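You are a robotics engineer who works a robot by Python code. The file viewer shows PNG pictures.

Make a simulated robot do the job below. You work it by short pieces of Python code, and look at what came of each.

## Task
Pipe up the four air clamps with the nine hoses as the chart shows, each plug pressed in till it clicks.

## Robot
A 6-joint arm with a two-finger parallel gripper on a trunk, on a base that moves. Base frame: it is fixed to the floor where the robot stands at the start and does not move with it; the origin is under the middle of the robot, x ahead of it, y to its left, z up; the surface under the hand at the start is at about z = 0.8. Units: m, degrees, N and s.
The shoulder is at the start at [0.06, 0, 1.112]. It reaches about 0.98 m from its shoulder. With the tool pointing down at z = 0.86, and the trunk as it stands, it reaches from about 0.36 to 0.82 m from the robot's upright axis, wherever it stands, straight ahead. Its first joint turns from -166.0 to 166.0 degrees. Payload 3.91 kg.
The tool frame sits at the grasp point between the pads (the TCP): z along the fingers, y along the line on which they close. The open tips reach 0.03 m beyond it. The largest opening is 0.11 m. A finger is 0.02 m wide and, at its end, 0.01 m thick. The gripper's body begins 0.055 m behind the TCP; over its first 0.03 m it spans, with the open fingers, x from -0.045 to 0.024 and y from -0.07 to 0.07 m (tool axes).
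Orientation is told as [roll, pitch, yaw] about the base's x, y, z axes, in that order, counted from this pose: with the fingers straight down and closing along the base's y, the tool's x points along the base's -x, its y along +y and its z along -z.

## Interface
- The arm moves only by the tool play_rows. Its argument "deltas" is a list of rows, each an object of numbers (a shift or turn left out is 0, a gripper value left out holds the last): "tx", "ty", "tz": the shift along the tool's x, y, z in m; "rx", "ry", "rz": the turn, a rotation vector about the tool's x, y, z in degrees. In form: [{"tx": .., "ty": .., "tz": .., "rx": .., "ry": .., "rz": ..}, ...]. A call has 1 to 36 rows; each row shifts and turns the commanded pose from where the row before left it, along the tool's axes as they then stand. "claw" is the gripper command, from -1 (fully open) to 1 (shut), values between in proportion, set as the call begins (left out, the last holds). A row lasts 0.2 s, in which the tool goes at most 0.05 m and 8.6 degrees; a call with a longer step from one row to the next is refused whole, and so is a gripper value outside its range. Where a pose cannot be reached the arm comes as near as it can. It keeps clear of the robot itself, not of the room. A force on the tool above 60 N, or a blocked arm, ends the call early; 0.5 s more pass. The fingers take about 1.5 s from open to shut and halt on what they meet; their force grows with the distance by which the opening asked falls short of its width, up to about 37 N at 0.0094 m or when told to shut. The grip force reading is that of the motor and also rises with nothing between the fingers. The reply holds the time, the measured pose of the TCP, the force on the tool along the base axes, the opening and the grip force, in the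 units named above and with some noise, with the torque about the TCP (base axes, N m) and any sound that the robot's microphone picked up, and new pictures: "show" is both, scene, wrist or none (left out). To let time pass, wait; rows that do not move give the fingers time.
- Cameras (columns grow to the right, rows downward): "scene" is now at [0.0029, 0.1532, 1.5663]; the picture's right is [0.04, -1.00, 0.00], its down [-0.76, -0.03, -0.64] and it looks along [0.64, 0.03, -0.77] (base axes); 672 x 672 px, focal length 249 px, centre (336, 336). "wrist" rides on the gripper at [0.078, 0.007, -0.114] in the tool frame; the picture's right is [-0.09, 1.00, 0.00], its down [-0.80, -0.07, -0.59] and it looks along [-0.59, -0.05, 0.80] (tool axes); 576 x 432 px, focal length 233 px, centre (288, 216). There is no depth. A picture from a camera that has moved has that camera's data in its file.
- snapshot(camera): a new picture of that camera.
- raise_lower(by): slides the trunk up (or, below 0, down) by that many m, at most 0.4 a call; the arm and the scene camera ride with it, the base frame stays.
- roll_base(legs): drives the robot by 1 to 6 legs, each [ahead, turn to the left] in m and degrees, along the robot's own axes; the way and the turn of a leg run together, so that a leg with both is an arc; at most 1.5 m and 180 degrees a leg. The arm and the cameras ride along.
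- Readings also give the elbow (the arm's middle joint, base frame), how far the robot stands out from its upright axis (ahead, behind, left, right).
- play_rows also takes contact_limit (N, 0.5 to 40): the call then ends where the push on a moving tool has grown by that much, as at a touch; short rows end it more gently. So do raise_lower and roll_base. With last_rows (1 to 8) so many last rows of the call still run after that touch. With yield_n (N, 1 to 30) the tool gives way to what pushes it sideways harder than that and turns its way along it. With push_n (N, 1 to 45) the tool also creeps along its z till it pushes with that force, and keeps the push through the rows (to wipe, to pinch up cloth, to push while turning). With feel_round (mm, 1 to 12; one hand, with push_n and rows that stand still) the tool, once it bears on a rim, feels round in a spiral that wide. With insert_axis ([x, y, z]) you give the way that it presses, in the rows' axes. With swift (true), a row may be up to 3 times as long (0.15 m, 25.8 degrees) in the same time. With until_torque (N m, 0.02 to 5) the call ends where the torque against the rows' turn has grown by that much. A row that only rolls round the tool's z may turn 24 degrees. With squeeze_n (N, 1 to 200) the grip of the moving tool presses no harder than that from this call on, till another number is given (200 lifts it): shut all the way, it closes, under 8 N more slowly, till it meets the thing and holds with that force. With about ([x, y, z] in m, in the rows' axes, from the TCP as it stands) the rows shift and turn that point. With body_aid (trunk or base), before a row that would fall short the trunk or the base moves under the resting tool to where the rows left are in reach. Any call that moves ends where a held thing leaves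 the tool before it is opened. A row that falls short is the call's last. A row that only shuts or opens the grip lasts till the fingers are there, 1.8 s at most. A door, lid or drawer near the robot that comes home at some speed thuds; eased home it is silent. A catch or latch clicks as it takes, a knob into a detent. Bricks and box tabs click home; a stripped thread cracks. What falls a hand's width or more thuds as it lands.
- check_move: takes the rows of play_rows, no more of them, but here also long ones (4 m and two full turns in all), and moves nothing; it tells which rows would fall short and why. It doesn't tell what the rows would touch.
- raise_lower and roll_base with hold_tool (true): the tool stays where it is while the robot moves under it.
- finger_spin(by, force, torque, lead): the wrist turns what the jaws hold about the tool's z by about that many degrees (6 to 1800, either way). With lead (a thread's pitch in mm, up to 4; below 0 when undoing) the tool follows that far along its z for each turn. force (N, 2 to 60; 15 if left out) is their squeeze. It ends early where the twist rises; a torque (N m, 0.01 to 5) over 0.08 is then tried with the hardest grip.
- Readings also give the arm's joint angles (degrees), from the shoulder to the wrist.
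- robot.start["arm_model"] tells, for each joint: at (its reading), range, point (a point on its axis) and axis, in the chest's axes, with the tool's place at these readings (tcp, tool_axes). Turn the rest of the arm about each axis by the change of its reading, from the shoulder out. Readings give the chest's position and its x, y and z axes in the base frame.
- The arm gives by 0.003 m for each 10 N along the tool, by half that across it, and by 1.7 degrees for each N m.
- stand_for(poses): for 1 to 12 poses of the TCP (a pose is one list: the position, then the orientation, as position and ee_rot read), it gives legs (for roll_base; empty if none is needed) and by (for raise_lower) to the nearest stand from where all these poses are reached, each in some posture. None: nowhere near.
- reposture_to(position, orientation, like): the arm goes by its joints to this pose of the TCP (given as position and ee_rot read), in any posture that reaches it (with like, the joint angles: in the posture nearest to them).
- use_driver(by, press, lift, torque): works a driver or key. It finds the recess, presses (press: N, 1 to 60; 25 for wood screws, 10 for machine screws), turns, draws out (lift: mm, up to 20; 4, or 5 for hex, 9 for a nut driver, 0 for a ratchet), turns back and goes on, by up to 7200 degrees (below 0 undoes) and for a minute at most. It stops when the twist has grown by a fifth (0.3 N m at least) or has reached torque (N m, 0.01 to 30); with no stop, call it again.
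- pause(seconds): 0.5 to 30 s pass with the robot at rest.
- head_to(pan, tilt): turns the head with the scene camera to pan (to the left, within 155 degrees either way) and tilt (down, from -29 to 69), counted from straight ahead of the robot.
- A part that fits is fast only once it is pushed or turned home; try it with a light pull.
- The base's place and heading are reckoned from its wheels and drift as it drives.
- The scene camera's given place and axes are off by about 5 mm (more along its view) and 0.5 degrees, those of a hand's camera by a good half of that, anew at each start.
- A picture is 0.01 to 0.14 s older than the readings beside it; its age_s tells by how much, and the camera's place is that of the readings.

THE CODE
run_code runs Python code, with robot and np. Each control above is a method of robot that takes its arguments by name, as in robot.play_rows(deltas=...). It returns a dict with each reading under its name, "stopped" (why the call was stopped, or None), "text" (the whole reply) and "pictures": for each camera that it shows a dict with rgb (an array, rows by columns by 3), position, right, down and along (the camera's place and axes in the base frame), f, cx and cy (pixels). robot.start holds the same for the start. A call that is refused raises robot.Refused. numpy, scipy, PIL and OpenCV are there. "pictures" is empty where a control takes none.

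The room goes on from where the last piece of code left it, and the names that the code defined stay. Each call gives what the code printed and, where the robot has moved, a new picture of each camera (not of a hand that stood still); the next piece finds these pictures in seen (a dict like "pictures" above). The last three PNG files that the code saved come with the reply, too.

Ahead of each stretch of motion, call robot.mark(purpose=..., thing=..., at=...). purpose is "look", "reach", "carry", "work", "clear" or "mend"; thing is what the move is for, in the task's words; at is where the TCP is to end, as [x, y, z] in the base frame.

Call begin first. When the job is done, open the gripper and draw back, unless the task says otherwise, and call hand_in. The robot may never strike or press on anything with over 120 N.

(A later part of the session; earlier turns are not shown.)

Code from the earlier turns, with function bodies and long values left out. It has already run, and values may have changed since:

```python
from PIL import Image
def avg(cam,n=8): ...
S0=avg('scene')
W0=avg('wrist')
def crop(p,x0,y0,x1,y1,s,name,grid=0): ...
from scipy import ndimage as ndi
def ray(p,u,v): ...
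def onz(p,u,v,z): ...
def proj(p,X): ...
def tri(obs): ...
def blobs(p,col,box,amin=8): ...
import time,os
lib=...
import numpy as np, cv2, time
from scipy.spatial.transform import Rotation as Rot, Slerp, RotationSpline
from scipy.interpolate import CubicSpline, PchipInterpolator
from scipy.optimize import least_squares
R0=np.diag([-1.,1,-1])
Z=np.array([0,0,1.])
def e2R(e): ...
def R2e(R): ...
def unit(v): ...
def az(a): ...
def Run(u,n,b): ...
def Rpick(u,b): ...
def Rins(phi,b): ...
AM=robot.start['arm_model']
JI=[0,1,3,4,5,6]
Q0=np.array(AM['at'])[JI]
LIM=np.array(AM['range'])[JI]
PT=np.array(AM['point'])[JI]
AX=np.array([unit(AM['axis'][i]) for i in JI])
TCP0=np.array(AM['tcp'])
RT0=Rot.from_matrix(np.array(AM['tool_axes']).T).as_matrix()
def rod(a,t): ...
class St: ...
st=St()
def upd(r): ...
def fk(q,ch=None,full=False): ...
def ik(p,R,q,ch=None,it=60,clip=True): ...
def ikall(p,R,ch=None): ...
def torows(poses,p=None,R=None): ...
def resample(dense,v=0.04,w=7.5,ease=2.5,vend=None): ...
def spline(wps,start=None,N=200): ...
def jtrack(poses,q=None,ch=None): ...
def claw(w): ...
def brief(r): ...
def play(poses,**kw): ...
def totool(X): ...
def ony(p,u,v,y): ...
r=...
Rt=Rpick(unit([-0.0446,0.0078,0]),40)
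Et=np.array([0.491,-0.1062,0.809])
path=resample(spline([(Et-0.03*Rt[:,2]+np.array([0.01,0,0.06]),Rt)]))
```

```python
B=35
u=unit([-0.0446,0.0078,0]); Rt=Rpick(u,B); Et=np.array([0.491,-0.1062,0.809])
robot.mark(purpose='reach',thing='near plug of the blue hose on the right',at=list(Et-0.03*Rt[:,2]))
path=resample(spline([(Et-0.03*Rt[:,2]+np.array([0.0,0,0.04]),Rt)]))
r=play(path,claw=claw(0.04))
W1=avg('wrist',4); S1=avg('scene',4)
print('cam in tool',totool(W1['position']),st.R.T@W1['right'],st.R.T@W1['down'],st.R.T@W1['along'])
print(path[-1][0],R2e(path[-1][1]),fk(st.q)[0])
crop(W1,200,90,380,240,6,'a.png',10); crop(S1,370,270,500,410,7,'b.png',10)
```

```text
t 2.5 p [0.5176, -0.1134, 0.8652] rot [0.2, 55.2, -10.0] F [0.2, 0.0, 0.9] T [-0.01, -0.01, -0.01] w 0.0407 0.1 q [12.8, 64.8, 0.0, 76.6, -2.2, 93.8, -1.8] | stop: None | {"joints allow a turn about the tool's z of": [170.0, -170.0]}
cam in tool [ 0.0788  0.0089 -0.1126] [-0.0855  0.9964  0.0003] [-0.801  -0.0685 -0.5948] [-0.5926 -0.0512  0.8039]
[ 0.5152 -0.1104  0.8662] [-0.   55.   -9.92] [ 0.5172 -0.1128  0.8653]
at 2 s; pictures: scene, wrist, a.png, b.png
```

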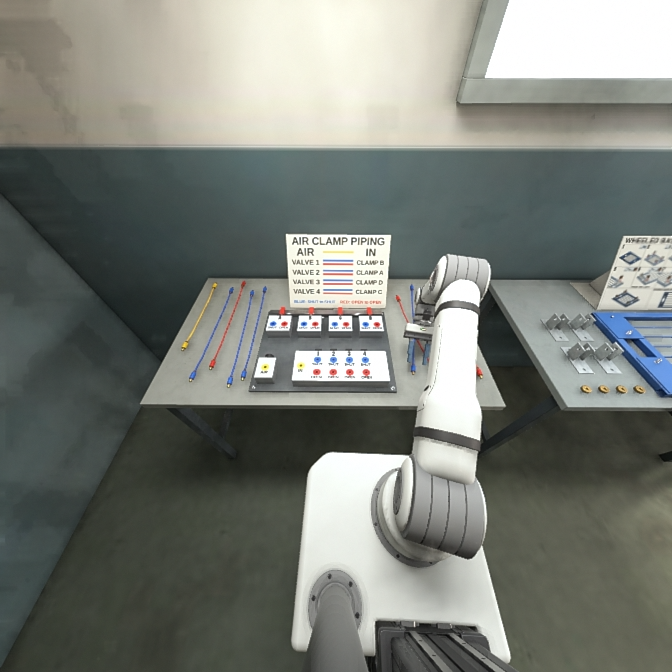

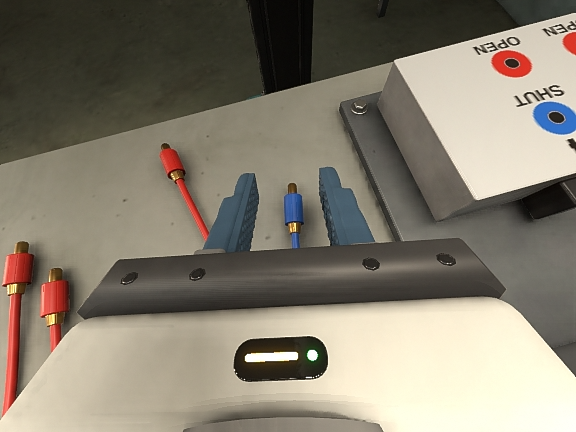

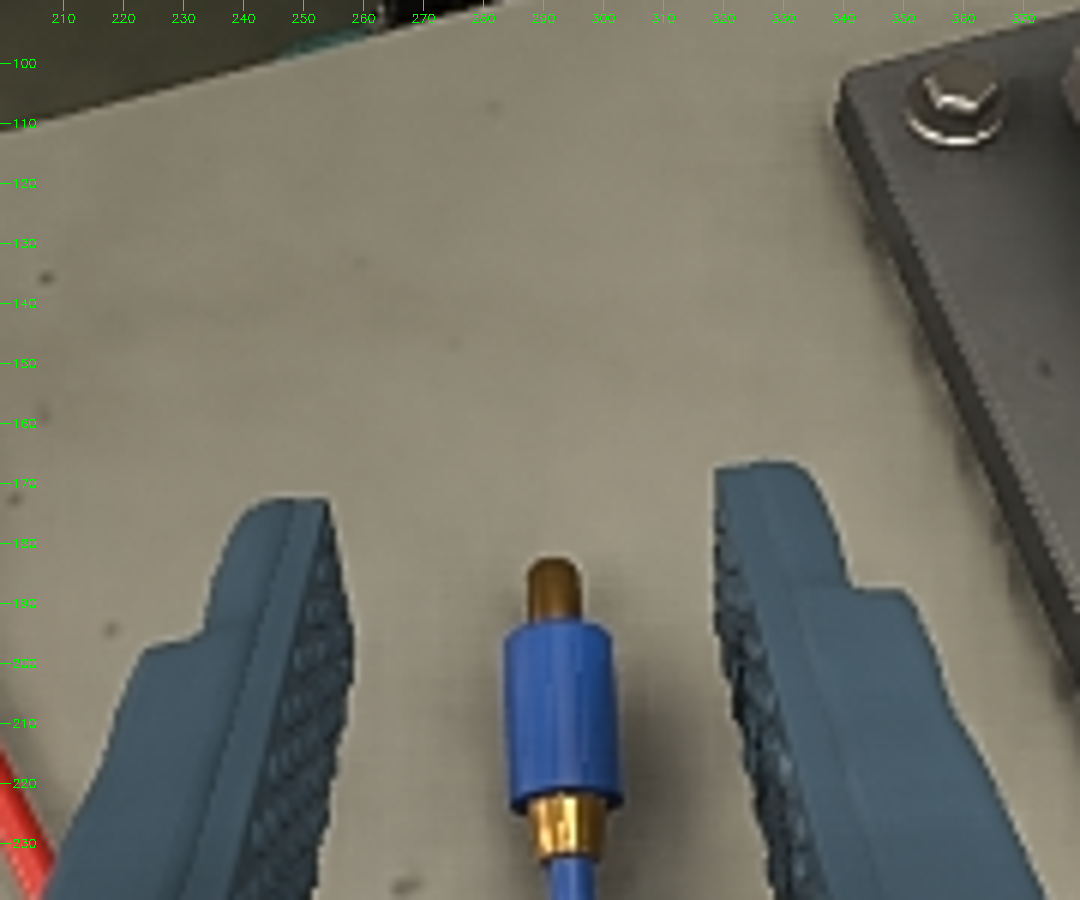

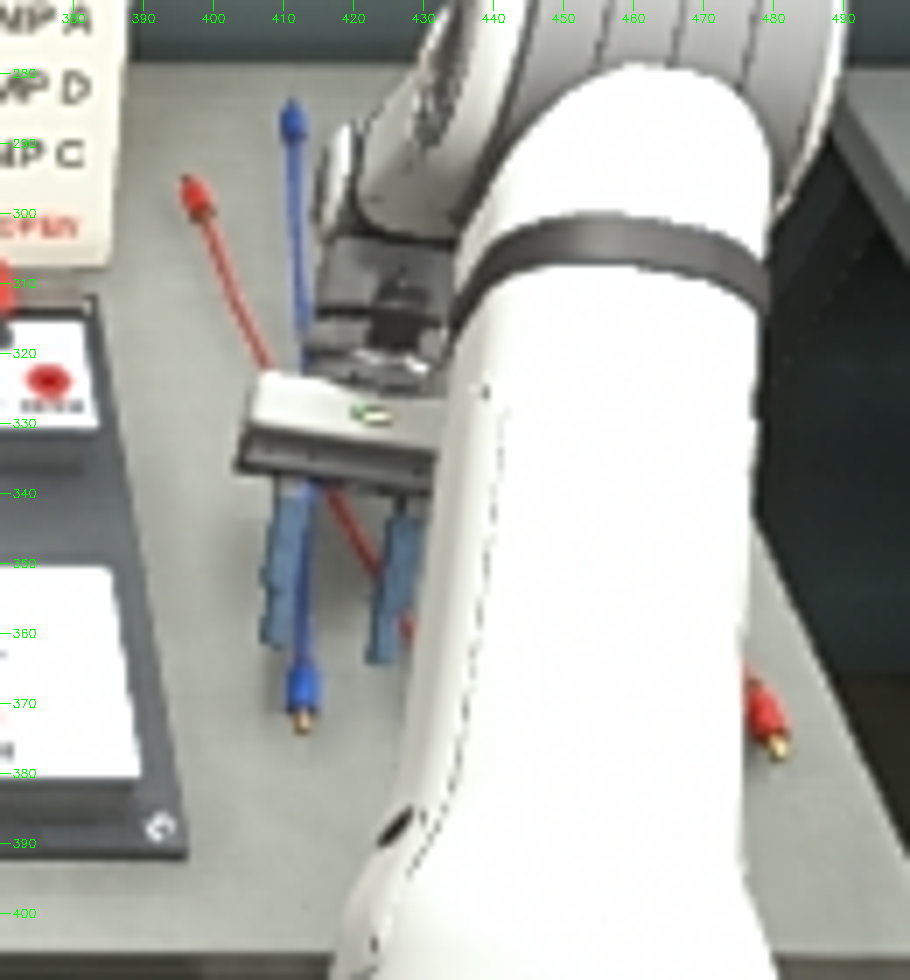

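```python
def darkc(p,u,v,r=4,inv=False):
    g=cv2.GaussianBlur(p['rgb'].astype(np.float32).mean(2),(0,0),0.7)
    for it in range(3):
        U,V=int(round(u)),int(round(v)); w=g[V-r:V+r+1,U-r:U+r+1]
        d=np.percentile(w,70)-w; d=np.maximum(d-0.4*d.max(),0); yy,xx=np.mgrid[-r:r+1,-r:r+1]
        u=U+(d*xx).sum()/d.sum(); v=V+(d*yy).sum()/d.sum()
    return float(u),float(v),float(d.max())
sp=[(232.3,36),(231.8,68.2),(242.5,86),(219.2,99.5),(250.8,109.5),(267.5,115.5),(188.5,79.3)]
OBS=[]
for i,s in enumerate(sp):
    a=darkc(W0,*s,3); X=onz(W0,a[0],a[1],0.8); q=proj(W1,X); b=darkc(W1,*q,6); b=darkc(W1,b[0],b[1],4)
    print(np.round(a,1),np.round(q,1),np.round(b,1),tri([(W0,*a[:2]),(W1,*b[:2])]))
    if b[2]>5: OBS+=[('sp%d'%i,W0,a[:2]),('sp%d'%i,W1,b[:2])]
for n,a,b in [('4r',(402.3,61.3),(512,63)),('4b',(396.5,100.7),(557,117))]:
    a=darkc(W0,*a,4);b=darkc(W1,*b,10);print(n,a,b,tri([(W0,*a[:2]),(W1,*b[:2])]))
print('plug front',tri([(W0,281.9,98),(W1,292.5,193.5)]),'back',tri([(W0,280.7,114.3),(W1,293.9,222.5)]),'tip',tri([(W0,282.2,89.6),(W1,291.8,182.3)]))
print('red',tri([(W0,213.9,61.3),(W1,173,164.5)]))
print('blockcorner',tri([(W0,348.5,41.3),(W1,394,60)]),tri([(W0,346.3,131.5),(W1,476,201)]))
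for a,y in [((254,172.8),-.02035),((258.3,198),-.02035),((319,167.8),.02035),((318.7,193),.02035)]: print(ony(W1,*a,y))
crop(W1,330,30,576,240,4,'a.png',20)
```

```text
[232.4  36.3   8.8] [208.4 134.3] [207.3 135.8  14.2] (array([ 0.3925, -0.1723,  0.7983]), [0.0008, 0.0008])
[224.6  70.6  17.5] [190.3 175.3] [182.7 171.6  27.2] (array([ 0.4353, -0.1944,  0.8092]), [0.0025, 0.0025])
[242.6  86.2   5.8] [218.5 191.9] [228.2 198.2   3.5] (array([ 0.4611, -0.1685,  0.7851]), [0.0035, 0.0035])
[219.5  99.5   5.9] [173.3 219.5] [171.9 223.4  12.2] (array([ 0.4777, -0.2161,  0.7957]), [0.0013, 0.0013])
[250.6 109.6  10.5] [231.5 227.7] [228.7 239.7   6.7] (array([ 0.5016, -0.1684,  0.782 ]), [0.003, 0.003])
[267.8 115.3  10.3] [266.6 233.1] [267.2 237.3  18.2] (array([ 0.5114, -0.134 ,  0.7924]), [0.0001, 0.0001])
[188.7  79.4  13.4] [126.9 196.8] [124.1 199.9  24.6] (array([ 0.443 , -0.2593,  0.7979]), [0.0017, 0.0017])
4r (403.93509748936543, 61.84954901958006, 13.3970308303833) (511.6076061000875, 62.75572178933326, 40.524105072021484) (array([0.4438, 0.0727, 0.8576]), [0.0005, 0.0005])
4b (396.56219098223164, 100.91381074758398, 42.91353988647461) (556.0790307948222, 116.94480190619156, 50.84000778198242) (array([0.4947, 0.0724, 0.8582]), [0.0018, 0.0018])
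plug front (array([ 0.4824, -0.1038,  0.8079]), [0.0006, 0.0006]) back (array([ 0.5084, -0.1087,  0.8075]), [0.0006, 0.0006]) tip (array([ 0.4702, -0.1019,  0.805 ]), [0.0008, 0.0008])
red (array([ 0.4212, -0.2076,  0.8038]), [0.0007, 0.0007])
blockcorner (array([ 0.4141, -0.0051,  0.8564]), [0.0013, 0.0013]) (array([ 0.5355, -0.0002,  0.8547]), [0.0021, 0.0021])
[ 0.0102 -0.0204  0.0327]
[-0.0091 -0.0204  0.031 ]
[ 0.0262  0.0204 -0.0014]
[0.0095 0.0204 0.0013]
at 2 s; pictures: a.png
```

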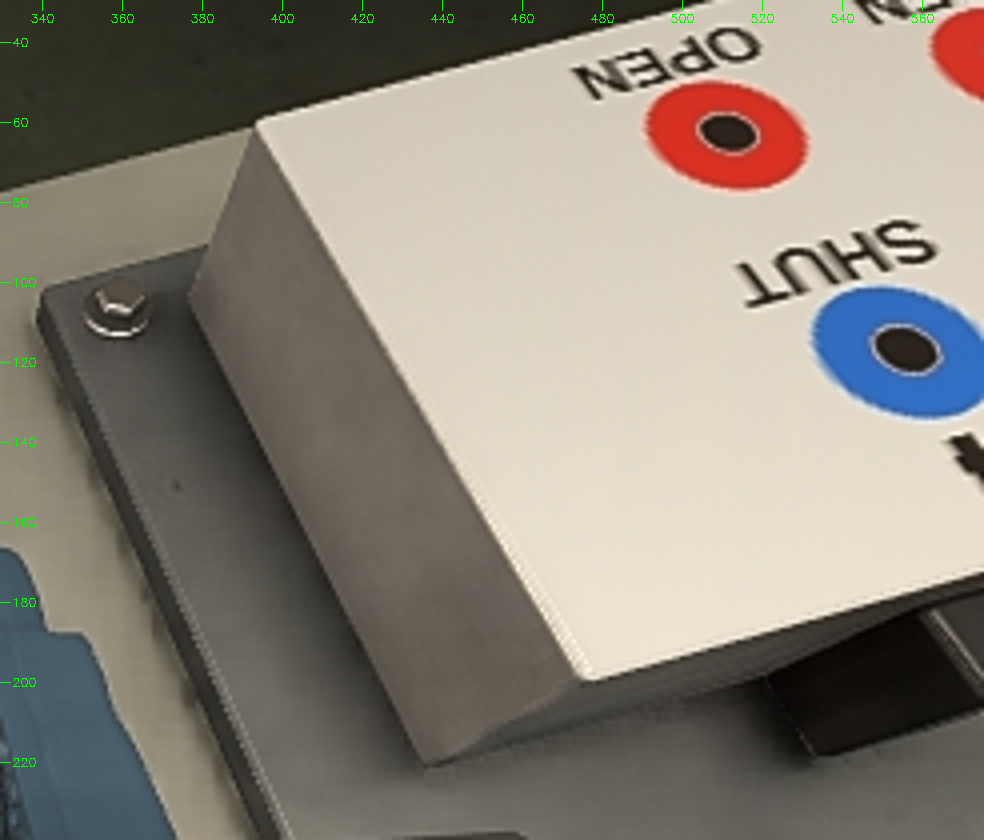

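```python
lib2=r'''
def sample(p,X):
    uv=proj(p,X); sh=uv.shape[:-1]; uv=uv.reshape(-1,2)
    im=p['rgb'].astype(np.float32)
    return np.stack([ndi.map_coordinates(im[...,c],[uv[:,1],uv[:,0]],order=1,cval=np.nan) for c in range(3)],-1).reshape(*sh,3)
def rectify(p,c,half,res=0.00025):
    g=np.arange(-half,half+res/2,res); A,Bb=np.meshgrid(-g,-g,indexing='ij')
    return sample(p,np.stack([c[0]+A,c[1]+Bb,np.full_like(A,c[2])],-1)),g
def chroma(im,col):
    r,g,b=im[...,0],im[...,1],im[...,2]; s=r+g+b+30
    return {'r':(r-(g+b)/2)/s,'b':(b-r)/s,'y':((r+g)/2-b)/s}[col]
def ring(p,c,col,R=None,search=0.007):
    c=np.array(c,float); th=np.linspace(0,2*np.pi,72,endpoint=False); D=np.stack([np.cos(th),np.sin(th),0*th],-1)
    Rr=R or 0.0125; best=None
    g=np.arange(-search,search+1e-6,0.001); off=np.array([[a,b,0] for a in g for b in g])
    ci=chroma(sample(p,c+off[:,None]+D*(Rr-0.0015)),col); co=chroma(sample(p,c+off[:,None]+D*(Rr+0.0015)),col)
    c=c+off[np.argmax(np.nansum(np.clip(ci-co,0,0.2),1))]
    rr=np.arange(Rr-0.003,Rr+0.003,0.0001)
    for it in range(2):
        im=sample(p,c+D[:,None]*rr[None,:,None]); ch=chroma(im,col)*(im.sum(-1)+30); pts=[]
        ref=np.nanpercentile(ch[:,:8].mean(1),75); br=np.nanpercentile(im[:,-8:].mean((1,2)),75)
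        for i in range(len(th)):
            a,b=ch[i,:8].mean(),ch[i,-8:].mean()
            if not np.isfinite(ch[i]).all() or a<0.6*ref or a-b<0.5*ref or im[i,-8:].mean()<0.75*br: continue
            k=np.argmax(ch[i]<(a+b)/2)
            if k>0: pts.append((c+D[i]*(rr[k-1]+0.0001*(ch[i,k-1]-(a+b)/2)/(ch[i,k-1]-ch[i,k])))[:2])
        if len(pts)<12: return None
        pts=np.array(pts)
        f=least_squares(lambda x:np.linalg.norm(pts-x[:2],axis=1)-(R or x[2]),[c[0],c[1],Rr],loss='cauchy',f_scale=0.0002,x_scale=0.001)
        c[:2]=f.x[:2]
    return c,float(f.x[2]),len(pts),float(np.median(np.abs(f.fun)))
'''
open('lib2.py','w').write(lib2); exec(lib2)
SOC={'1r':(.4386,.2349),'2r':(.4405,.1804),'3r':(.4421,.1253),'4r':(.4438,.0705),'1b':(.4887,.2367),'2b':(.4904,.1823),'3b':(.4922,.1272),'4b':(.4944,.0724),'IN':(.4618,.2907),
'Ab':(.651,.425),'Ar':(.6524,.3812),'Bb':(.6549,.3051),'Br':(.6569,.2615),'Cb':(.6596,.1852),'Cr':(.661,.141),'Db':(.665,.065),'Dr':(.6667,.0209),'AIR':(.455,.412)}
SOC={k:np.array([*v,.857]) for k,v in SOC.items()}
def colof(k): return 'y' if k in('IN','AIR') else k[1]
for k in SOC:
    if k in('AIR','Ab','Cr','Db'): continue
    print(k,ring(W0,SOC[k],colof(k)), ring(W1,SOC[k],colof(k)) if k in('4r','4b') else '')
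```

```text
1r (array([0.4377, 0.2354, 0.857 ]), 0.012755718194236678, 66, 6.102084199382379e-05) 
2r (array([0.4395, 0.1803, 0.857 ]), 0.012776654871940978, 67, 3.998949217428986e-05) 
3r (array([0.4412, 0.1251, 0.857 ]), 0.012842765606626127, 71, 5.465544499039417e-05) 
4r (array([0.443, 0.07 , 0.857]), 0.012932000018627637, 43, 5.870542935262034e-05) (array([0.4437, 0.0735, 0.857 ]), 0.01322935271304858, 72, 6.539043872446498e-05)
1b (array([0.488 , 0.2368, 0.857 ]), 0.012682713438737976, 69, 4.052347203018468e-05) 
2b (array([0.4897, 0.1817, 0.857 ]), 0.012679785689283388, 69, 3.570294715790796e-05) 
3b (array([0.4915, 0.1265, 0.857 ]), 0.012766399849687705, 70, 5.431483581243204e-05) 
4b (array([0.4932, 0.0714, 0.857 ]), 0.012784874896822122, 72, 3.565836001183029e-05) (array([0.4951, 0.0754, 0.857 ]), 0.013255048510718638, 55, 5.002640976973366e-05)
IN (array([0.4613, 0.2915, 0.857 ]), 0.012855780588165321, 70, 8.017708304711244e-05) 
Ar (array([0.651 , 0.3797, 0.857 ]), 0.012583428169477379, 66, 7.129647766783431e-05) 
Bb (array([0.6537, 0.3036, 0.857 ]), 0.012598356579134887, 71, 6.322193260765302e-05) 
Br (array([0.655 , 0.2595, 0.857 ]), 0.01267120724443131, 69, 9.263109623209795e-05) 
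Cb (array([0.6575, 0.1835, 0.857 ]), 0.012622321424099508, 72, 5.9232429371855987e-05) 
Dr (array([0.6629, 0.0189, 0.857 ]), 0.012689631325042909, 69, 8.927408026934182e-05)
at 2 s; pictures: none, as the robot has not moved
```

```python
CT=np.array([0.0786,0.0090,-0.1128])   # reported camera place in the tool frame
CR=Rot.from_matrix(np.column_stack([[-0.0872,0.9962,0],[-0.8014,-0.0701,-0.594],[-0.5917,-0.0518,0.8045]])).as_matrix()
def camR(p): return np.column_stack([p['right'],p['down'],p['along']])
def corr(p,c):
    R=Rot.from_matrix(camR(p)).as_matrix(); q=dict(p); q['position']=np.array(p['position'])+R@c[:3]; R=R@Rot.from_rotvec(c[3:6]).as_matrix()
    q['right'],q['down'],q['along']=R.T; return q
def toolof(p):
    R=Rot.from_matrix(camR(p)).as_matrix()@CR.T; return np.array(p['position'])-R@CT,R
TV=dict(position=CT,right=CR[:,0],down=CR[:,1],along=CR[:,2],f=233.,cx=288.,cy=216.)
SOBS=[]
for k in SOC:
    if k in('AIR','Ab','Cr','Db'): continue
    SOBS.append((k,W0,proj(W0,ring(W0,SOC[k],colof(k))[0])))
for k in('4r','4b'): SOBS.append((k,W1,proj(W1,ring(W1,SOC[k],colof(k))[0])))
TOBS=[o for o in OBS if o[0] in('sp0','sp3','sp5','sp6')]
FOBS=[((201.7,177),1,-.055),((209.5,201),-1,-.055),((374,163.3),1,.055),((371,188),-1,.055),((254,172.8),1,-.02035),((258.3,198),-1,-.02035),((319,167.8),1,.02035),((318.7,193),-1,.02035)]
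def ba(verbose=True):
    ks=sorted({o[0] for o in SOBS}); ts=sorted({o[0] for o in TOBS})
    x0=np.r_[np.zeros(6),0,0,.857,.798,0.03,0.0095,0,np.concatenate([SOC[k][:2] for k in ks]),np.concatenate([[onz(o[1],*o[2],.798)[:2] for o in TOBS if o[0]==t][0] for t in ts])]
    def res(x):
        c=x[:6]; dpp=x[6:8]; zs,zt,fz,fx,fy=x[8:13]; S=dict(zip(ks,x[13:13+2*len(ks)].reshape(-1,2))); T=dict(zip(ts,x[13+2*len(ks):].reshape(-1,2))); r=[]
        for k,p,uv in SOBS: r+=list((proj(corr(p,c),[*S[k],zs])+dpp-uv)/0.3)
        for k,p,uv in TOBS: r+=list((proj(corr(p,c),[*T[k],zt])+dpp-uv)/0.4)
        for uv,s,y in FOBS: r+=list((proj(corr(TV,c),[s*fx,y+np.sign(y)*fy,fz])+dpp-uv)/0.7)
        r+=list(c[:3]/0.003)+list(c[3:]/0.005)+list((dpp+0.5)/0.2)+[(fz-0.03)/0.001,(fx-0.0095)/0.001,fy/0.0007]
        for a,b in('1r','4r'),('1b','4b'): r.append((np.linalg.norm(S[a]-S[b])-0.165)/0.0003)
        r.append((np.linalg.norm(S['4r']-S['4b'])-0.05)/0.0003);r.append((np.linalg.norm(S['1r']-S['1b'])-0.05)/0.0003)
        r.append((np.linalg.norm(S['Ar']-S['Dr'])-0.36)/0.0005)
        return np.array(r)
    f=least_squares(res,x0,x_scale=np.r_[[1e-3]*6,1,1,[1e-3]*(len(x0)-8)],loss='soft_l1'); x=f.x
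    sd=np.sqrt(np.diag(np.linalg.inv(f.jac.T@f.jac)))
    if verbose: print('c',x[:6],'pp',x[6:8],'zs,zt,fz,fx,fy',x[8:13],'\nsd',sd[:13],'\nres',np.round(f.fun,1))
    return x,ks
x,ks=ba(); print(CT+CR@x[:3])
for i,k in enumerate(ks): print(k,x[13+2*i:15+2*i])
```

```text
c [-0.0022  0.0014  0.0047  0.0018  0.0018 -0.0029] pp [-0.4031 -0.5143] zs,zt,fz,fx,fy [0.856  0.7979 0.0289 0.0094 0.0009] 
sd [0.0005 0.0007 0.0012 0.0034 0.003  0.0021 0.2249 0.1983 0.0008 0.001  0.0013 0.0002 0.0003] 
res [-0.   0.1 -0.   0.  -0.   0.  -0.7 -0.4  0.2 -0.1 -0.   0.  -0.   0.  -0.1 -0.4 -0.   0.   0.4  0.3 -0.   0.  -0.   0.  -0.   0.  -0.5 -0.   0.4  0.3 -0.1
  0.  -0.5 -0.1  0.4  0.2 -0.1  0.4  0.  -0.2 -0.2  0.3  0.  -0.1 -0.5  0.3  0.2 -0.1  0.1 -0.2  0.4 -0.3 -0.2  0.3 -1.2  1.8 -0.3  0.   0.  -1.   0.1 -0.
  0.7 -0.1 -0.7  0.5  1.6  0.4  0.4 -0.6  0.5 -0.1 -1.1 -0.1  1.2  0.  -0.1  0.3  0.1 -0.4]
[ 0.0749  0.0064 -0.1098]
1b [0.4902 0.2337]
1r [0.4402 0.2319]
2b [0.4921 0.1787]
2r [0.4421 0.1772]
3b [0.4941 0.1238]
3r [0.444  0.1222]
4b [0.4959 0.0688]
4r [0.4458 0.067 ]
Ar [0.6523 0.3766]
Bb [0.655  0.3005]
Br [0.6564 0.2568]
Cb [0.6593 0.1811]
Dr [0.6652 0.0171]
IN [0.4634 0.2879]
at 2 s; pictures: none, as the robot has not moved
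```

```python
lib3=r'''
from scipy.spatial import ConvexHull
PL=dict(Ln=0.0125,rn=0.004,Lb=0.025,rb=0.008,Lf=0.008,rf=0.0047,rh=0.003)
def cal(p):
    q=corr(p,CC); q['cx']=287.5; q['cy']=215.5; return q
def wv(n=3): 
    p=avg('wrist',n); q=cal(p); q['raw']=p; q['tp'],q['tR']=toolof(p); return q
def uvec(a,g): a,g=np.radians([a,g]); return np.array([np.cos(a)*np.cos(g),np.sin(a)*np.cos(g),-np.sin(g)])
def ramp(x,a,b): return np.clip((x-a)/(b-a),0,1)
def masks(rgb,col):
    im=rgb.astype(np.float32); r,g,b=im[...,0],im[...,1],im[...,2]; s=r+g+b+30
    br=ramp((g-b)/s,0.06,0.15)*(1-ramp((r-g)/s,0.22,0.32))
    if col=='b': return ramp((b-g)/s,0.05,0.17),br
    if col=='r': return ramp((r-g)/s,0.14,0.34),br
    return br,br*0
_th=np.linspace(0,2*np.pi,20,endpoint=False)
def parts(F,u):
    a=unit(np.cross(u,[0.31,0.57,0.76])); b=np.cross(u,a); C=np.outer(np.cos(_th),a)+np.outer(np.sin(_th),b); L=PL
    cyl=lambda *sr: np.vstack([F+u*s+C*r for s,r in sr])
    return dict(n=cyl((0,L['rn']),(L['Ln']-0.0015,L['rn']),(L['Ln'],L['rn']-0.001)),b=cyl((0,L['rb']),(-L['Lb'],L['rb'])),
      f=cyl((-L['Lb'],L['rf']),(-L['Lb']-L['Lf'],L['rf'])),h=cyl((-L['Lb']-L['Lf'],L['rh']),(-L['Lb']-L['Lf']-0.012,L['rh'])))
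def soft(p,pts,G,bl):
    eq=ConvexHull(proj(p,pts)).equations; d=(G@eq[:,:2].T+eq[:,2]).max(-1); return 1/(1+np.exp(np.clip(d/bl,-30,30)))
def render(p,F,u,G,bl):
    P=parts(F,u); m={k:soft(p,v,G,bl) for k,v in P.items()}; s=(p['position']-F)@u
    ctr={'n':0.006,'b':-0.0125,'f':-0.029,'h':-0.039}; body=0;brass=0
    if s>0: order='hfbn'
    elif s<-PL['Lb']-PL['Lf']: order='nbfh'
    elif s<-PL['Lb']: order='nhbf'
    else: order='nhfb'
    for k in order:
        body=body*(1-m[k])+(m[k] if k in'bh' else 0); brass=brass*(1-m[k])+(m[k] if k in'nf' else 0)
    return body,brass
def fitplug(views,col,fun,x0,prior=None,pad=5,bls=(1.5,0.5)):
    x=np.array(x0,float)
    for bl in bls:
        F,u=fun(x); D=[]
        for p in views:
            P=parts(F,u); allp=np.vstack([P['n'],P['b'],P['f']]); uv=proj(p,allp); pd=pad*(2 if bl>1 else 1); h,w=p['rgb'].shape[:2]
            x0_,y0_=np.maximum(uv.min(0)-pd,0).astype(int); x1_,y1_=np.minimum(uv.max(0)+pd+1,[w,h]).astype(int)
            G=np.stack(np.meshgrid(np.arange(x0_,x1_),np.arange(y0_,y1_)),-1).astype(float)
            eq=ConvexHull(uv).equations; keep=(G@eq[:,:2].T+eq[:,2]).max(-1)<pd
            mb,mr=masks(p['rgb'],col)
            if bl>1: mb=cv2.GaussianBlur(mb,(0,0),bl*1.4); mr=cv2.GaussianBlur(mr,(0,0),bl*1.4)
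            D.append((p,G[keep],mb[y0_:y1_,x0_:x1_][keep],mr[y0_:y1_,x0_:x1_][keep]))
        def res(x):
            F,u=fun(x); r=[]
            for p,G,mb,mr in D:
                a,b=render(p,F,u,G,bl)
                r+= [a+b-mb] if col=='y' else [a-mb,b-mr]
            if prior is not None: r.append(np.array(prior(x)))
            return np.concatenate(r)
        f=least_squares(res,x,loss='soft_l1',f_scale=0.3,diff_step=None,x_scale=1.0,max_nfev=40,jac=lambda x:np.column_stack([(res(x+e*0.05)-res(x-e*0.05))/0.1 for e in np.eye(len(x))])); x=f.x
    return x,float(np.sqrt(np.mean(f.fun**2)))
def showfit(items,name='a.png',half=45,s=5):
    tiles=[]
    for p,F,u,extra in items:
        c=proj(p,F-0.008*u); h,w=p['rgb'].shape[:2]; hf=half if p['f']<240 else half//3; ss=s*half/hf
        M=np.array([[ss,0,-(c[0]-hf)*ss],[0,ss,-(c[1]-hf)*ss]]); a=cv2.warpAffine(p['rgb'],M,(2*half*s,2*half*s),flags=cv2.INTER_CUBIC)
        for k,v in parts(F,u).items():
            if k=='h': continue
            uv=proj(p,v); uv=uv[ConvexHull(uv).vertices]; cv2.polylines(a,[(uv@M[:,:2].T+M[:,2]).astype(np.int32)],True,(0,255,0),1)
        for X in extra:
            q=proj(p,X)@M[:,:2].T+M[:,2]; cv2.drawMarker(a,tuple(q.astype(int).tolist()),(255,0,255),0,10,1)
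        tiles.append(a)
    Image.fromarray(np.hstack(tiles)).save(name)
def plugfit(views,col,F0,a0,g0=0,z=None,sz=1.0):
    fun=lambda x:(np.array(F0)+x[:3]*1e-3,uvec(a0+x[3],g0+x[4]))
    pr=(lambda x:[(F0[2]*1e3+x[2]-z*1e3)/sz,x[4]/1.0]) if z is not None else (lambda x:[x[2]/20,x[4]/30])
    x,e=fitplug(views,col,fun,np.zeros(5),pr); F,u=fun(x); print('plug F',F,'az %.1f dip %.1f err %.3f'%(a0+x[3],g0+x[4],e)); return F,u
'''
open('lib3.py','w').write(lib3); exec(lib3)
CC=x[:6].copy(); ZT=0.798; ZS=0.856
for i,k in enumerate(ks): SOC[k]=np.array([*x[13+2*i:15+2*i],ZS])
w0=cal(W0); w1=cal(W1)
F0=onz(w1,292.5,193.5,0.806)
t=time.time()
F,u=plugfit([w1],'b',F0,170,z=0.806,sz=0.1); print(time.time()-t)
F2,u2=plugfit([w1,w0],'b',F0,170)
showfit([(w1,F,u,[]),(w0,F,u,[])],half=30,s=8)
print(toolof(W1)[0],R2e(toolof(W1)[1]))
```

```text
plug F [ 0.4858 -0.1059  0.806 ] az 170.1 dip 2.3 err 0.156
0.9468016624450684
plug F [ 0.4853 -0.1058  0.8032] az 170.1 dip 5.1 err 0.147
[ 0.5175 -0.1134  0.8652] [ 0.314  55.145  -9.8346]
at 2 s; pictures: a.png
```

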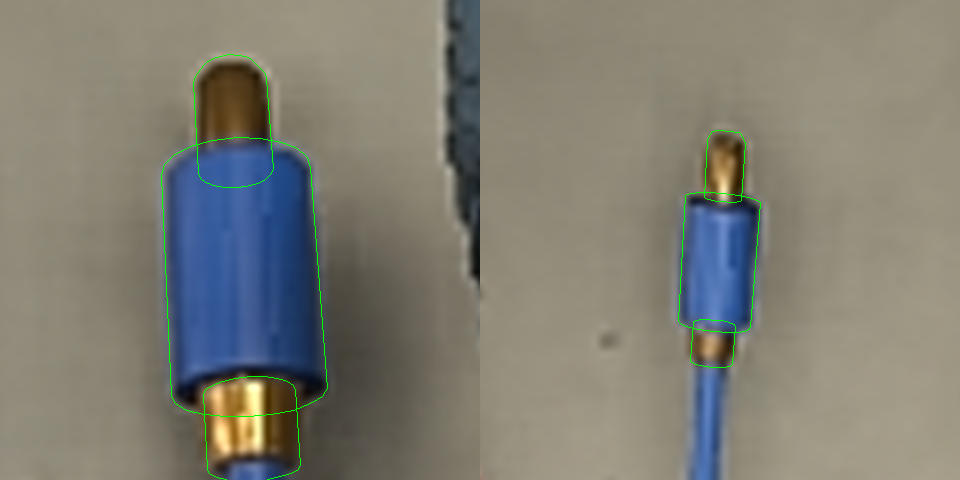

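```python
def fun(x):
    PL.update(Ln=0.012+x[4]*1e-3,rn=0.0038+x[5]*1e-3,Lb=0.024+x[6]*1e-3,rb=0.0075+x[7]*1e-3,Lf=0.008+x[8]*1e-3,rf=0.0045+x[9]*1e-3)
    return F+x[:3]*1e-3,uvec(170+x[3],0)
xx,e=fitplug([w1,w0],'b',fun,np.zeros(10),bls=(0.4,)); F1,u1=fun(xx); print(F1,u1,PL,e)
showfit([(w1,F1,u1,[]),(w0,F1,u1,[])],half=30,s=8)
```

```text
[ 0.4862 -0.1059  0.807 ] [-0.9846  0.175  -0.    ] {'Ln': np.float64(0.011674381905196589), 'rn': np.float64(0.0034959017139949795), 'Lb': np.float64(0.023823212106769937), 'rb': np.float64(0.007310099739347138), 'Lf': np.float64(0.007870507213936177), 'rf': np.float64(0.004479416063442976), 'rh': 0.003} 0.12471192003048005
at 2 s; pictures: a.png
```

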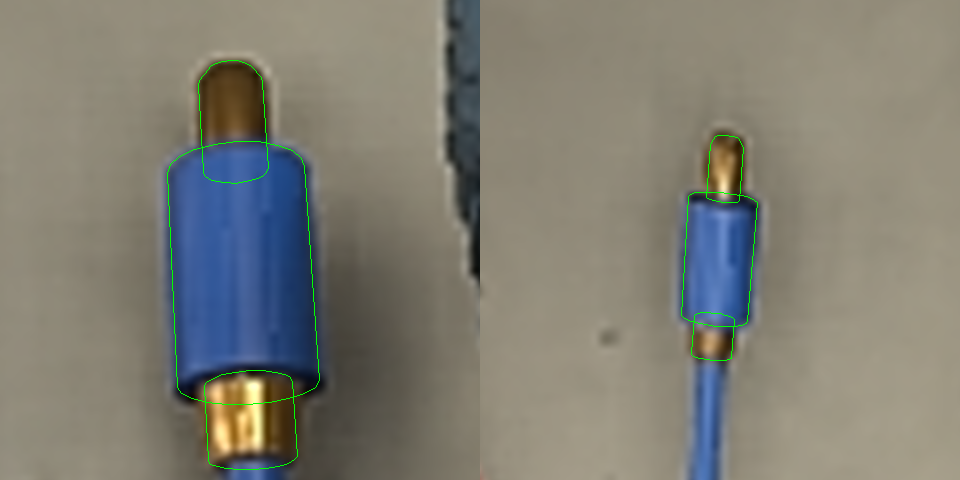

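```python
PL.update(Ln=0.012,rn=0.0036,Lb=0.024,rb=0.0074,Lf=0.008,rf=0.0045)
F=np.array([0.4861,-0.1059,0.8055]); u=uvec(170,0); Rt=Rpick(u,B); Et=F-0.008*u; Et[2]=0.8072
st.p,st.R=toolof(W1)
path=resample(spline([(Et-0.03*Rt[:,2],Rt)]),v=0.008,ease=1.5)
r=play(path,contact_limit=4)
print('aim',path[-1][0]); w2=wv(); print(w2['tp'],R2e(w2['tR']))
F2,u2=plugfit([w2,w1],'b',F,170)
E=w2['tp']+0.03*w2['tR'][:,2]
showfit([(w2,F2,u2,[E])],half=60,s=6); print(E)
```

```text
t 4.7 p [0.5163, -0.1086, 0.826] rot [-0.6, 55.0, -10.6] F [-0.1, -1.5, 3.1] T [0.03, 0.04, 0.0] w 0.0401 0.1 q [12.5, 69.2, 0.0, 74.5, -2.1, 91.3, -1.1] | stop: None | {"joints allow a turn about the tool's z of": [170.0, -170.0]}
aim [ 0.5182 -0.1116  0.8244]
[ 0.5162 -0.1087  0.8261] [ -0.5926  55.0198 -10.6482]
plug F [ 0.4848 -0.1047  0.8064] az 169.9 dip -1.8 err 0.175
[ 0.4919 -0.1044  0.8089]
at 5 s; pictures: scene, wrist, a.png
```

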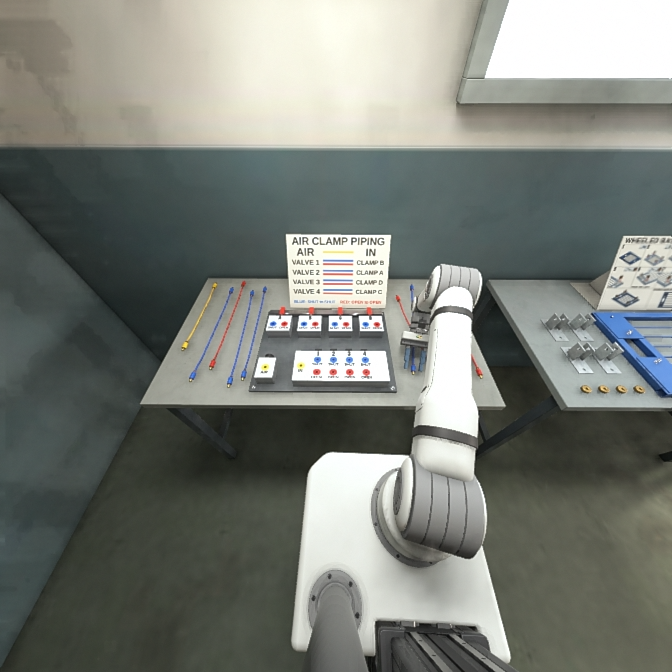

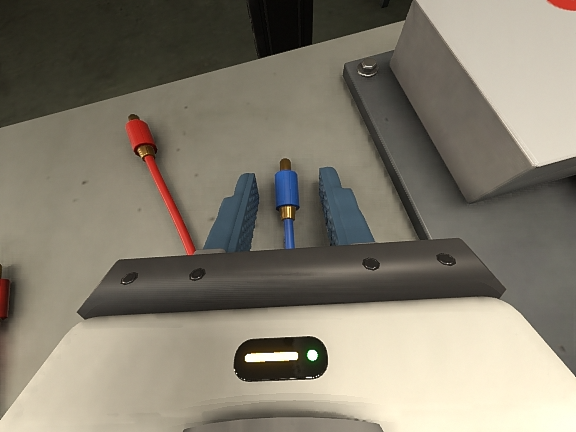

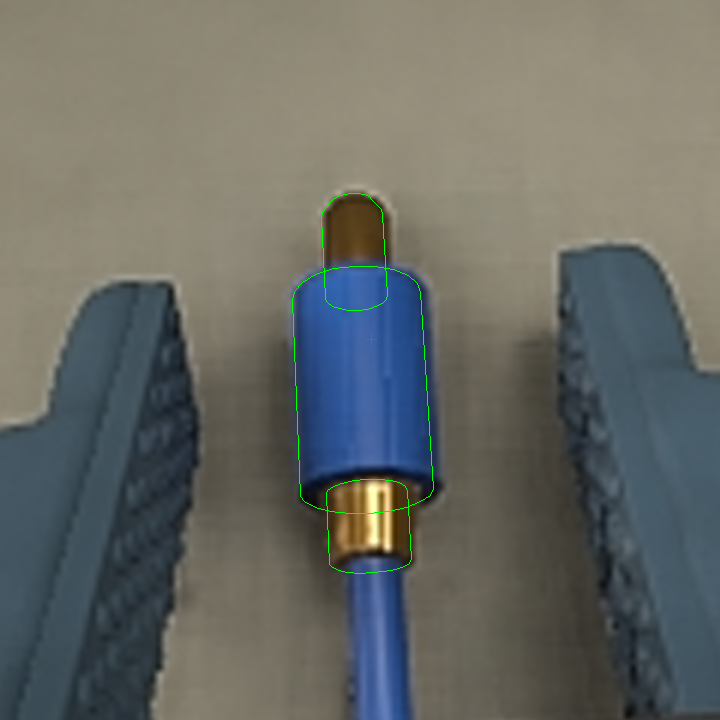

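```python
lib4=r'''
def applyrows(rows,p,R):
    for d in rows:
        p=p+R@np.array([d.get('tx',0),d.get('ty',0),d.get('tz',0)]); R=R@Rot.from_rotvec([d.get('rx',0),d.get('ry',0),d.get('rz',0)],degrees=True).as_matrix()
    return p,R
def play(poses,quiet=False,**kw):
    rows=torows(poses,*st.cmd)
    while rows:
        r=upd(robot.play_rows(deltas=rows[:36],**kw)); st.cmd=applyrows(rows[:36],*st.cmd); rows=rows[36:]
        if r['stopped']: st.cmd=(st.p.copy(),st.R.copy()); break
    if not quiet: brief(r)
    return r
def brief(r):
    e=(st.p-st.cmd[0])*1e3; a=Rot.from_matrix(st.R@st.cmd[1].T).as_rotvec(degrees=True)
    print('t',r['clock'],'p',r['position'],'err',np.round(e,1),np.round(a,1),'F',r['contact_force'],'T',r['torque'],'w',r['grip_width'],r['grasp_force'],'q',np.round(st.q).astype(int),'| stop:',r['stopped'],'|',{k:v for k,v in r.items() if k not in robot.start and not k.startswith('joints allow')})
def cspline(wps,**kw): return resample(spline(wps,start=st.cmd),**kw)
def jspline(wps,N=240,start=None,q=None,ch=None):
    start=start or st.cmd
    Q=[ik(*start,st.q if q is None else q,ch)[0]]; W=[start]
    for w in wps:
        if len(w)==3: qq,e=ik(w[0],w[1],w[2],ch)
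        else:
            c=ikall(w[0],w[1],ch); assert c,('no IK',w[0],R2e(w[1]))
            qq=min(c,key=lambda o:np.abs(o-Q[-1]).sum())
        Q.append(qq); W.append(w)
    Q=np.array(Q); P=np.array([w[0] for w in W]); RR=Rot.from_matrix([w[1] for w in W])
    c=np.maximum(np.linalg.norm(np.diff(P,axis=0),axis=1)/0.04,np.degrees((RR[:-1].inv()*RR[1:]).magnitude())/7.5)+1e-3
    t=np.r_[0,np.cumsum(c)]; tt=np.linspace(0,t[-1],N); QQ=PchipInterpolator(t,Q)(tt); PP=PchipInterpolator(t,P)(tt)
    return QQ,PP
def mixed(wps,**kw):
    # position on a spline through the way points, wrist joints on a spline of their own
    QQ,PP=jspline(wps,**kw); ch=kw.get('ch'); out=[]; Qo=[]
    for q,p in zip(QQ,PP):
        q=q.copy()
        for k in range(6):
            pp,RR,ax,pt=fk(q,ch,True); e=p-pp
            if np.linalg.norm(e)<5e-5: break
            J=np.cross(ax,pp-pt).T[:,:3]; q[:3]+=np.degrees(J.T@np.linalg.solve(J@J.T+1e-5*np.eye(3),e))
        out.append(fk(q,ch)); Qo.append(q)
    out[-1]=(wps[-1][0],wps[-1][1]); Qo=np.array(Qo)
    print('joint min',np.round(Qo.min(0)),'max',np.round(Qo.max(0)),'end',np.round(Qo[-1]))
    return out
def intool(p):
    q=dict(p); R=p['tR']; q['position']=R.T@(p['position']-p['tp'])
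    for k in('right','down','along'): q[k]=R.T@p[k]
    return q
def held(p,col,b,init=None):
    q=intool(p); e0=np.array([0,0,0.03]); ub=lambda b:np.array([np.sin(np.radians(b)),0,np.cos(np.radians(b))]); u0=ub(b); n0=ub(b+90)
    def fun(x):
        u=unit(ub(b+x[3])+[0,np.radians(x[4]),0]); return e0-0.0012*n0+u0*x[0]*1e-3+n0*x[1]*1e-3+[0,x[2]*1e-3,0]-0.006*u0+0.014*u,u
    x,e=fitplug([q],col,fun,np.zeros(5) if init is None else init,lambda x:[x[1]/1.0,x[2]/1.0,x[3]/10,x[4]/3])
    F,u=fun(x); print('held: ahead of tips %.1f mm, x'%((F-e0)@u*1e3),np.round(x,1),'F',F,'err %.3f'%e); st.hx=x; st.hF,st.hu=F,u
    return q,F,u
def insR(phi,u=None):
    u=st.hu if u is None else u; n=unit(np.array([1.,0,-1])-u*(u@[1.,0,-1])); n=unit(np.cross([0,1.,0],u))
    A=np.column_stack([u,n,np.cross(u,n)]); Bm=np.column_stack([-Z,az(phi),np.cross(-Z,az(phi))]); return Bm@A.T
def atF(Fw,R): return (np.array(Fw)-R@st.hF,R)
'''
open('lib4.py','w').write(lib4); exec(lib4)
ZT=0.800
st.cmd=(np.array([0.5159,-0.1086,0.8254]),e2R([-0.3,54.86,-10.1]))
p,R=st.cmd
r=play([(p+[0.0005,0,0.0008],R)]+[(p+[0.0005,0,0.0008],R)]*3,claw=1)
w3=wv(); q,Fh,uh=held(w3,'b',B); showfit([(q,Fh,uh,[np.array([0,0,.03])])],half=60,s=6)
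```

```text
t 6.0 p [0.5167, -0.1085, 0.826] err [ 0.3  0.1 -0.2] [-0.1  0.2 -0.3] F [0.0, -1.1, 0.7] T [0.02, 0.01, -0.02] w 0.0146 37.4 q [12 69 74 -2 91 -1] | stop: None | {'mean force': [-0.02, 0.22, 1.18]}
held: ahead of tips 6.8 mm, x [-1.1  0.   0.   0.9 -0.6] F [ 0.0032 -0.0001  0.0362] err 0.146
at 6 s; pictures: scene, wrist, a.png
```

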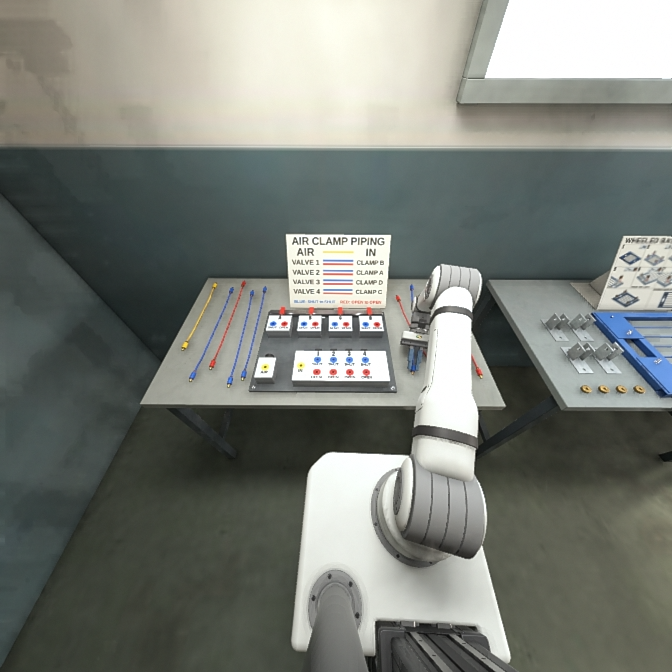

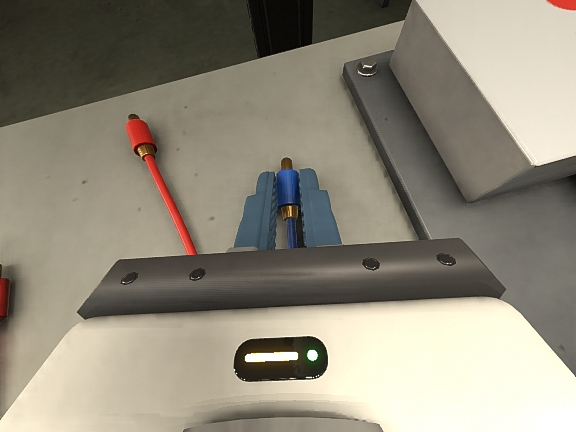

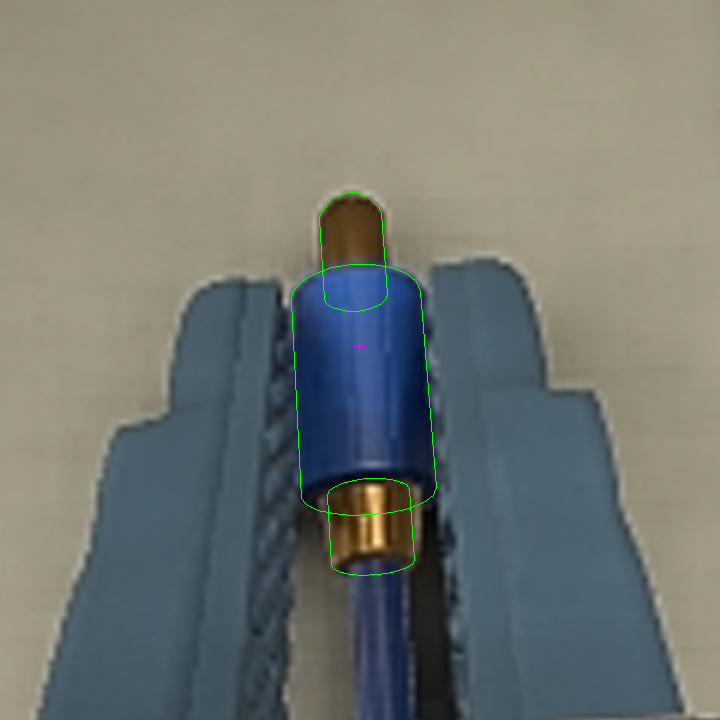

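```python
robot.mark(purpose='carry',thing='blue hose plug to valve 3 SHUT',at=list(atF(SOC['3b'],insR(192))[0]))
p,R=st.cmd
wps=[(p+[0,0,0.03],R),atF([0.475,-0.08,0.93],Run(uvec(180,45),Z,B)),atF([0.48,0.0,0.98],insR(186))]
path=resample(mixed(wps)); print(len(path)); Qs,Es=jtrack(path); print(np.round(Qs),Es.max())
print(robot.check_move(deltas=torows(path,*st.cmd))['text'])
```

```text
Traceback (most recent call last):
  File "code16", line 4, in <module>
    path=resample(mixed(wps)); print(len(path)); Qs,Es=jtrack(path); print(np.round(Qs),Es.max())
                  ~~~~~^^^^^
AssertionError: ('no IK', array([ 0.4615, -0.0021,  1.0111]), array([  0.7565, -35.8779,   5.5566]))
at 6 s; pictures: none, as the robot has not moved
```

```python
wps=[(p+[0,0,0.03],R),atF([0.475,-0.08,0.93],Run(uvec(180,45),Z,B)),atF([0.50,0.02,0.97],insR(183))]
path=resample(mixed(wps)); print(len(path)); Qs,Es=jtrack(path); print(np.round(Qs),Es.max())
c=robot.check_move(deltas=torows(path,*st.cmd))['text']; print(c)
if c=='every row is in reach':
    r=play(path); w4=wv(); s4=avg('scene',4); q,Fh,uh=held(w4,'b',B); crop(s4,300,260,500,410,5,'a.png',10)
```

```text
joint min [ -2.  12.  75.  -4. -13.  -8.] max [ 12.  69. 145.  -2.  93.   4.] end [ -2.  13. 145.  -4. -13.   4.]
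16
[[ 12.  68.  76.  -2.  92.  -1.]
 [ 12.  64.  78.  -2.  92.  -1.]
 [ 12.  57.  85.  -2.  87.  -3.]
 [ 12.  50.  92.  -2.  79.  -4.]
 [ 12.  45.  98.  -2.  72.  -5.]
 [ 11.  39. 104.  -2.  64.  -6.]
 [ 11.  34. 109.  -2.  57.  -7.]
 [ 10.  30. 114.  -2.  49.  -8.]
 [  9.  26. 119.  -2.  41.  -8.]
 [  8.  22. 124.  -3.  33.  -7.]
 [  7.  19. 128.  -3.  25.  -6.]
 [  5.  16. 133.  -3.  16.  -4.]
 [  3.  14. 137.  -3.   7.  -2.]
 [  0.  13. 141.  -4.  -3.   0.]
 [ -1.  12. 144.  -4. -10.   3.]
 [ -2.  13. 145.  -4. -13.   4.]] 1.67515214289613e-05
every row is in reach
t 9.7 p [0.4818, 0.0201, 1.0008] err [ 0.4  1.3 -0.3] [ 0.1  0.3 -0.2] F [0.7, 0.2, 0.2] T [-0.02, -0.01, 0.0] w 0.0146 37.0 q [ -2  13 144  -5 -13   5] | stop: None | {}
held: ahead of tips 7.3 mm, x [-0.5 -2.7 -0.   3.7  0.1] F [0.0019 0.     0.0378] err 0.155
at 11 s; pictures: scene, wrist, a.png
```

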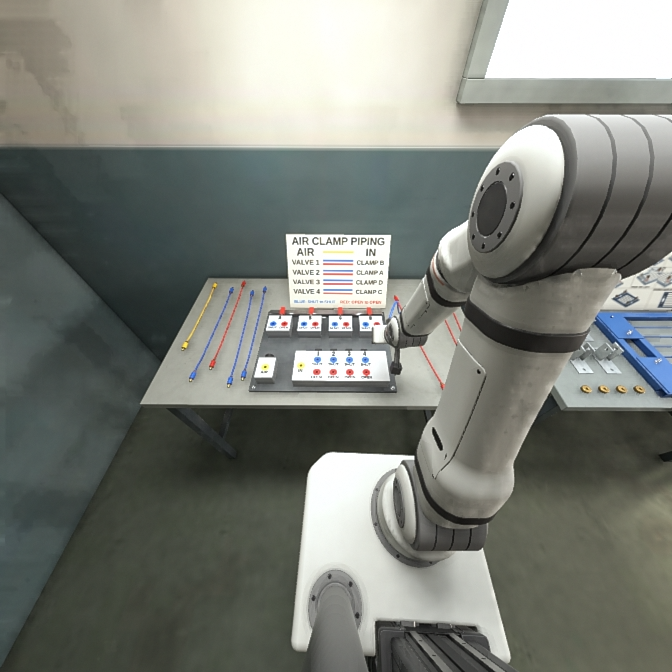

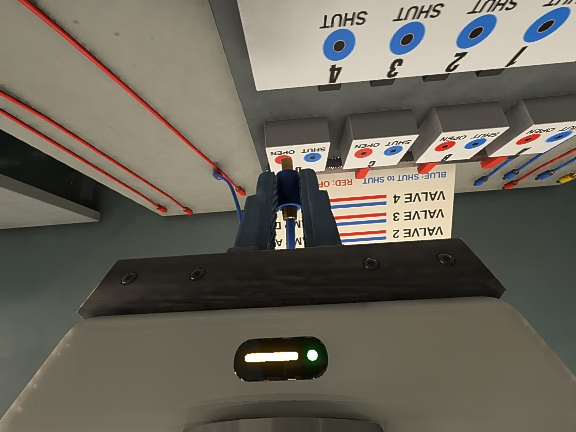

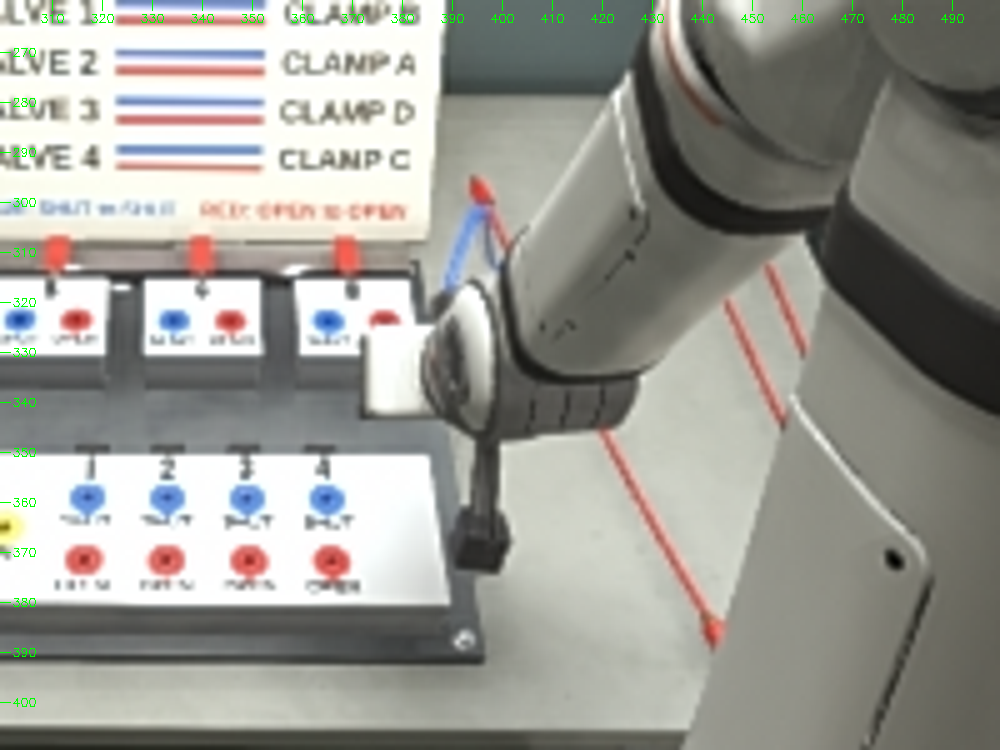

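```python
crop(w4,190,140,330,260,7,'a.png',10)
showfit([(q,Fh,uh,[np.array([0,0,.03])])],'b.png',half=45,s=6)
for k in SOC:
    if k in('1r','2r','3r','4r','IN','AIR','Ab'): continue
    g=ring(w4,SOC[k],colof(k))
    if g: print(k,SOC[k],g); 
print(onz(w4,217,170,0.8075))
```

```text
1b [0.4902 0.2337 0.856 ] (array([0.491 , 0.2353, 0.856 ]), 0.012897003829853334, 69, 9.414632616205551e-05)
2b [0.4921 0.1787 0.856 ] (array([0.4929, 0.1802, 0.856 ]), 0.012947333248699141, 68, 7.66250082300619e-05)
3b [0.4941 0.1238 0.856 ] (array([0.4948, 0.1249, 0.856 ]), 0.01300045391543485, 68, 5.619237341639074e-05)
4b [0.4959 0.0688 0.856 ] (array([0.4967, 0.0695, 0.856 ]), 0.01303857135292046, 68, 3.214159208130701e-05)
Ar [0.6523 0.3766 0.856 ] (array([0.6538, 0.3784, 0.856 ]), 0.01262833430752085, 52, 8.531712177544705e-05)
Bb [0.655  0.3005 0.856 ] (array([0.6567, 0.3026, 0.856 ]), 0.012620653519853574, 68, 8.86687369180449e-05)
Br [0.6564 0.2568 0.856 ] (array([0.6581, 0.2584, 0.856 ]), 0.012661600378712662, 61, 6.631153318461397e-05)
Cb [0.6593 0.1811 0.856 ] (array([0.6612, 0.1824, 0.856 ]), 0.012662492461583637, 70, 8.876857272023791e-05)
Cr [0.661 0.141 0.857] (array([0.6612, 0.1375, 0.857 ]), 0.012701853268914655, 68, 8.237060473438151e-05)
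Db [0.665 0.065 0.857] (array([0.6641, 0.0614, 0.857 ]), 0.012628276580901363, 70, 5.766605558039928e-05)
Dr [0.6652 0.0171 0.856 ] (array([0.6674, 0.0181, 0.856 ]), 0.013287547891520849, 28, 5.077565540319035e-05)
[ 0.7661 -0.1153  0.8075]
at 11 s; pictures: a.png, b.png
```

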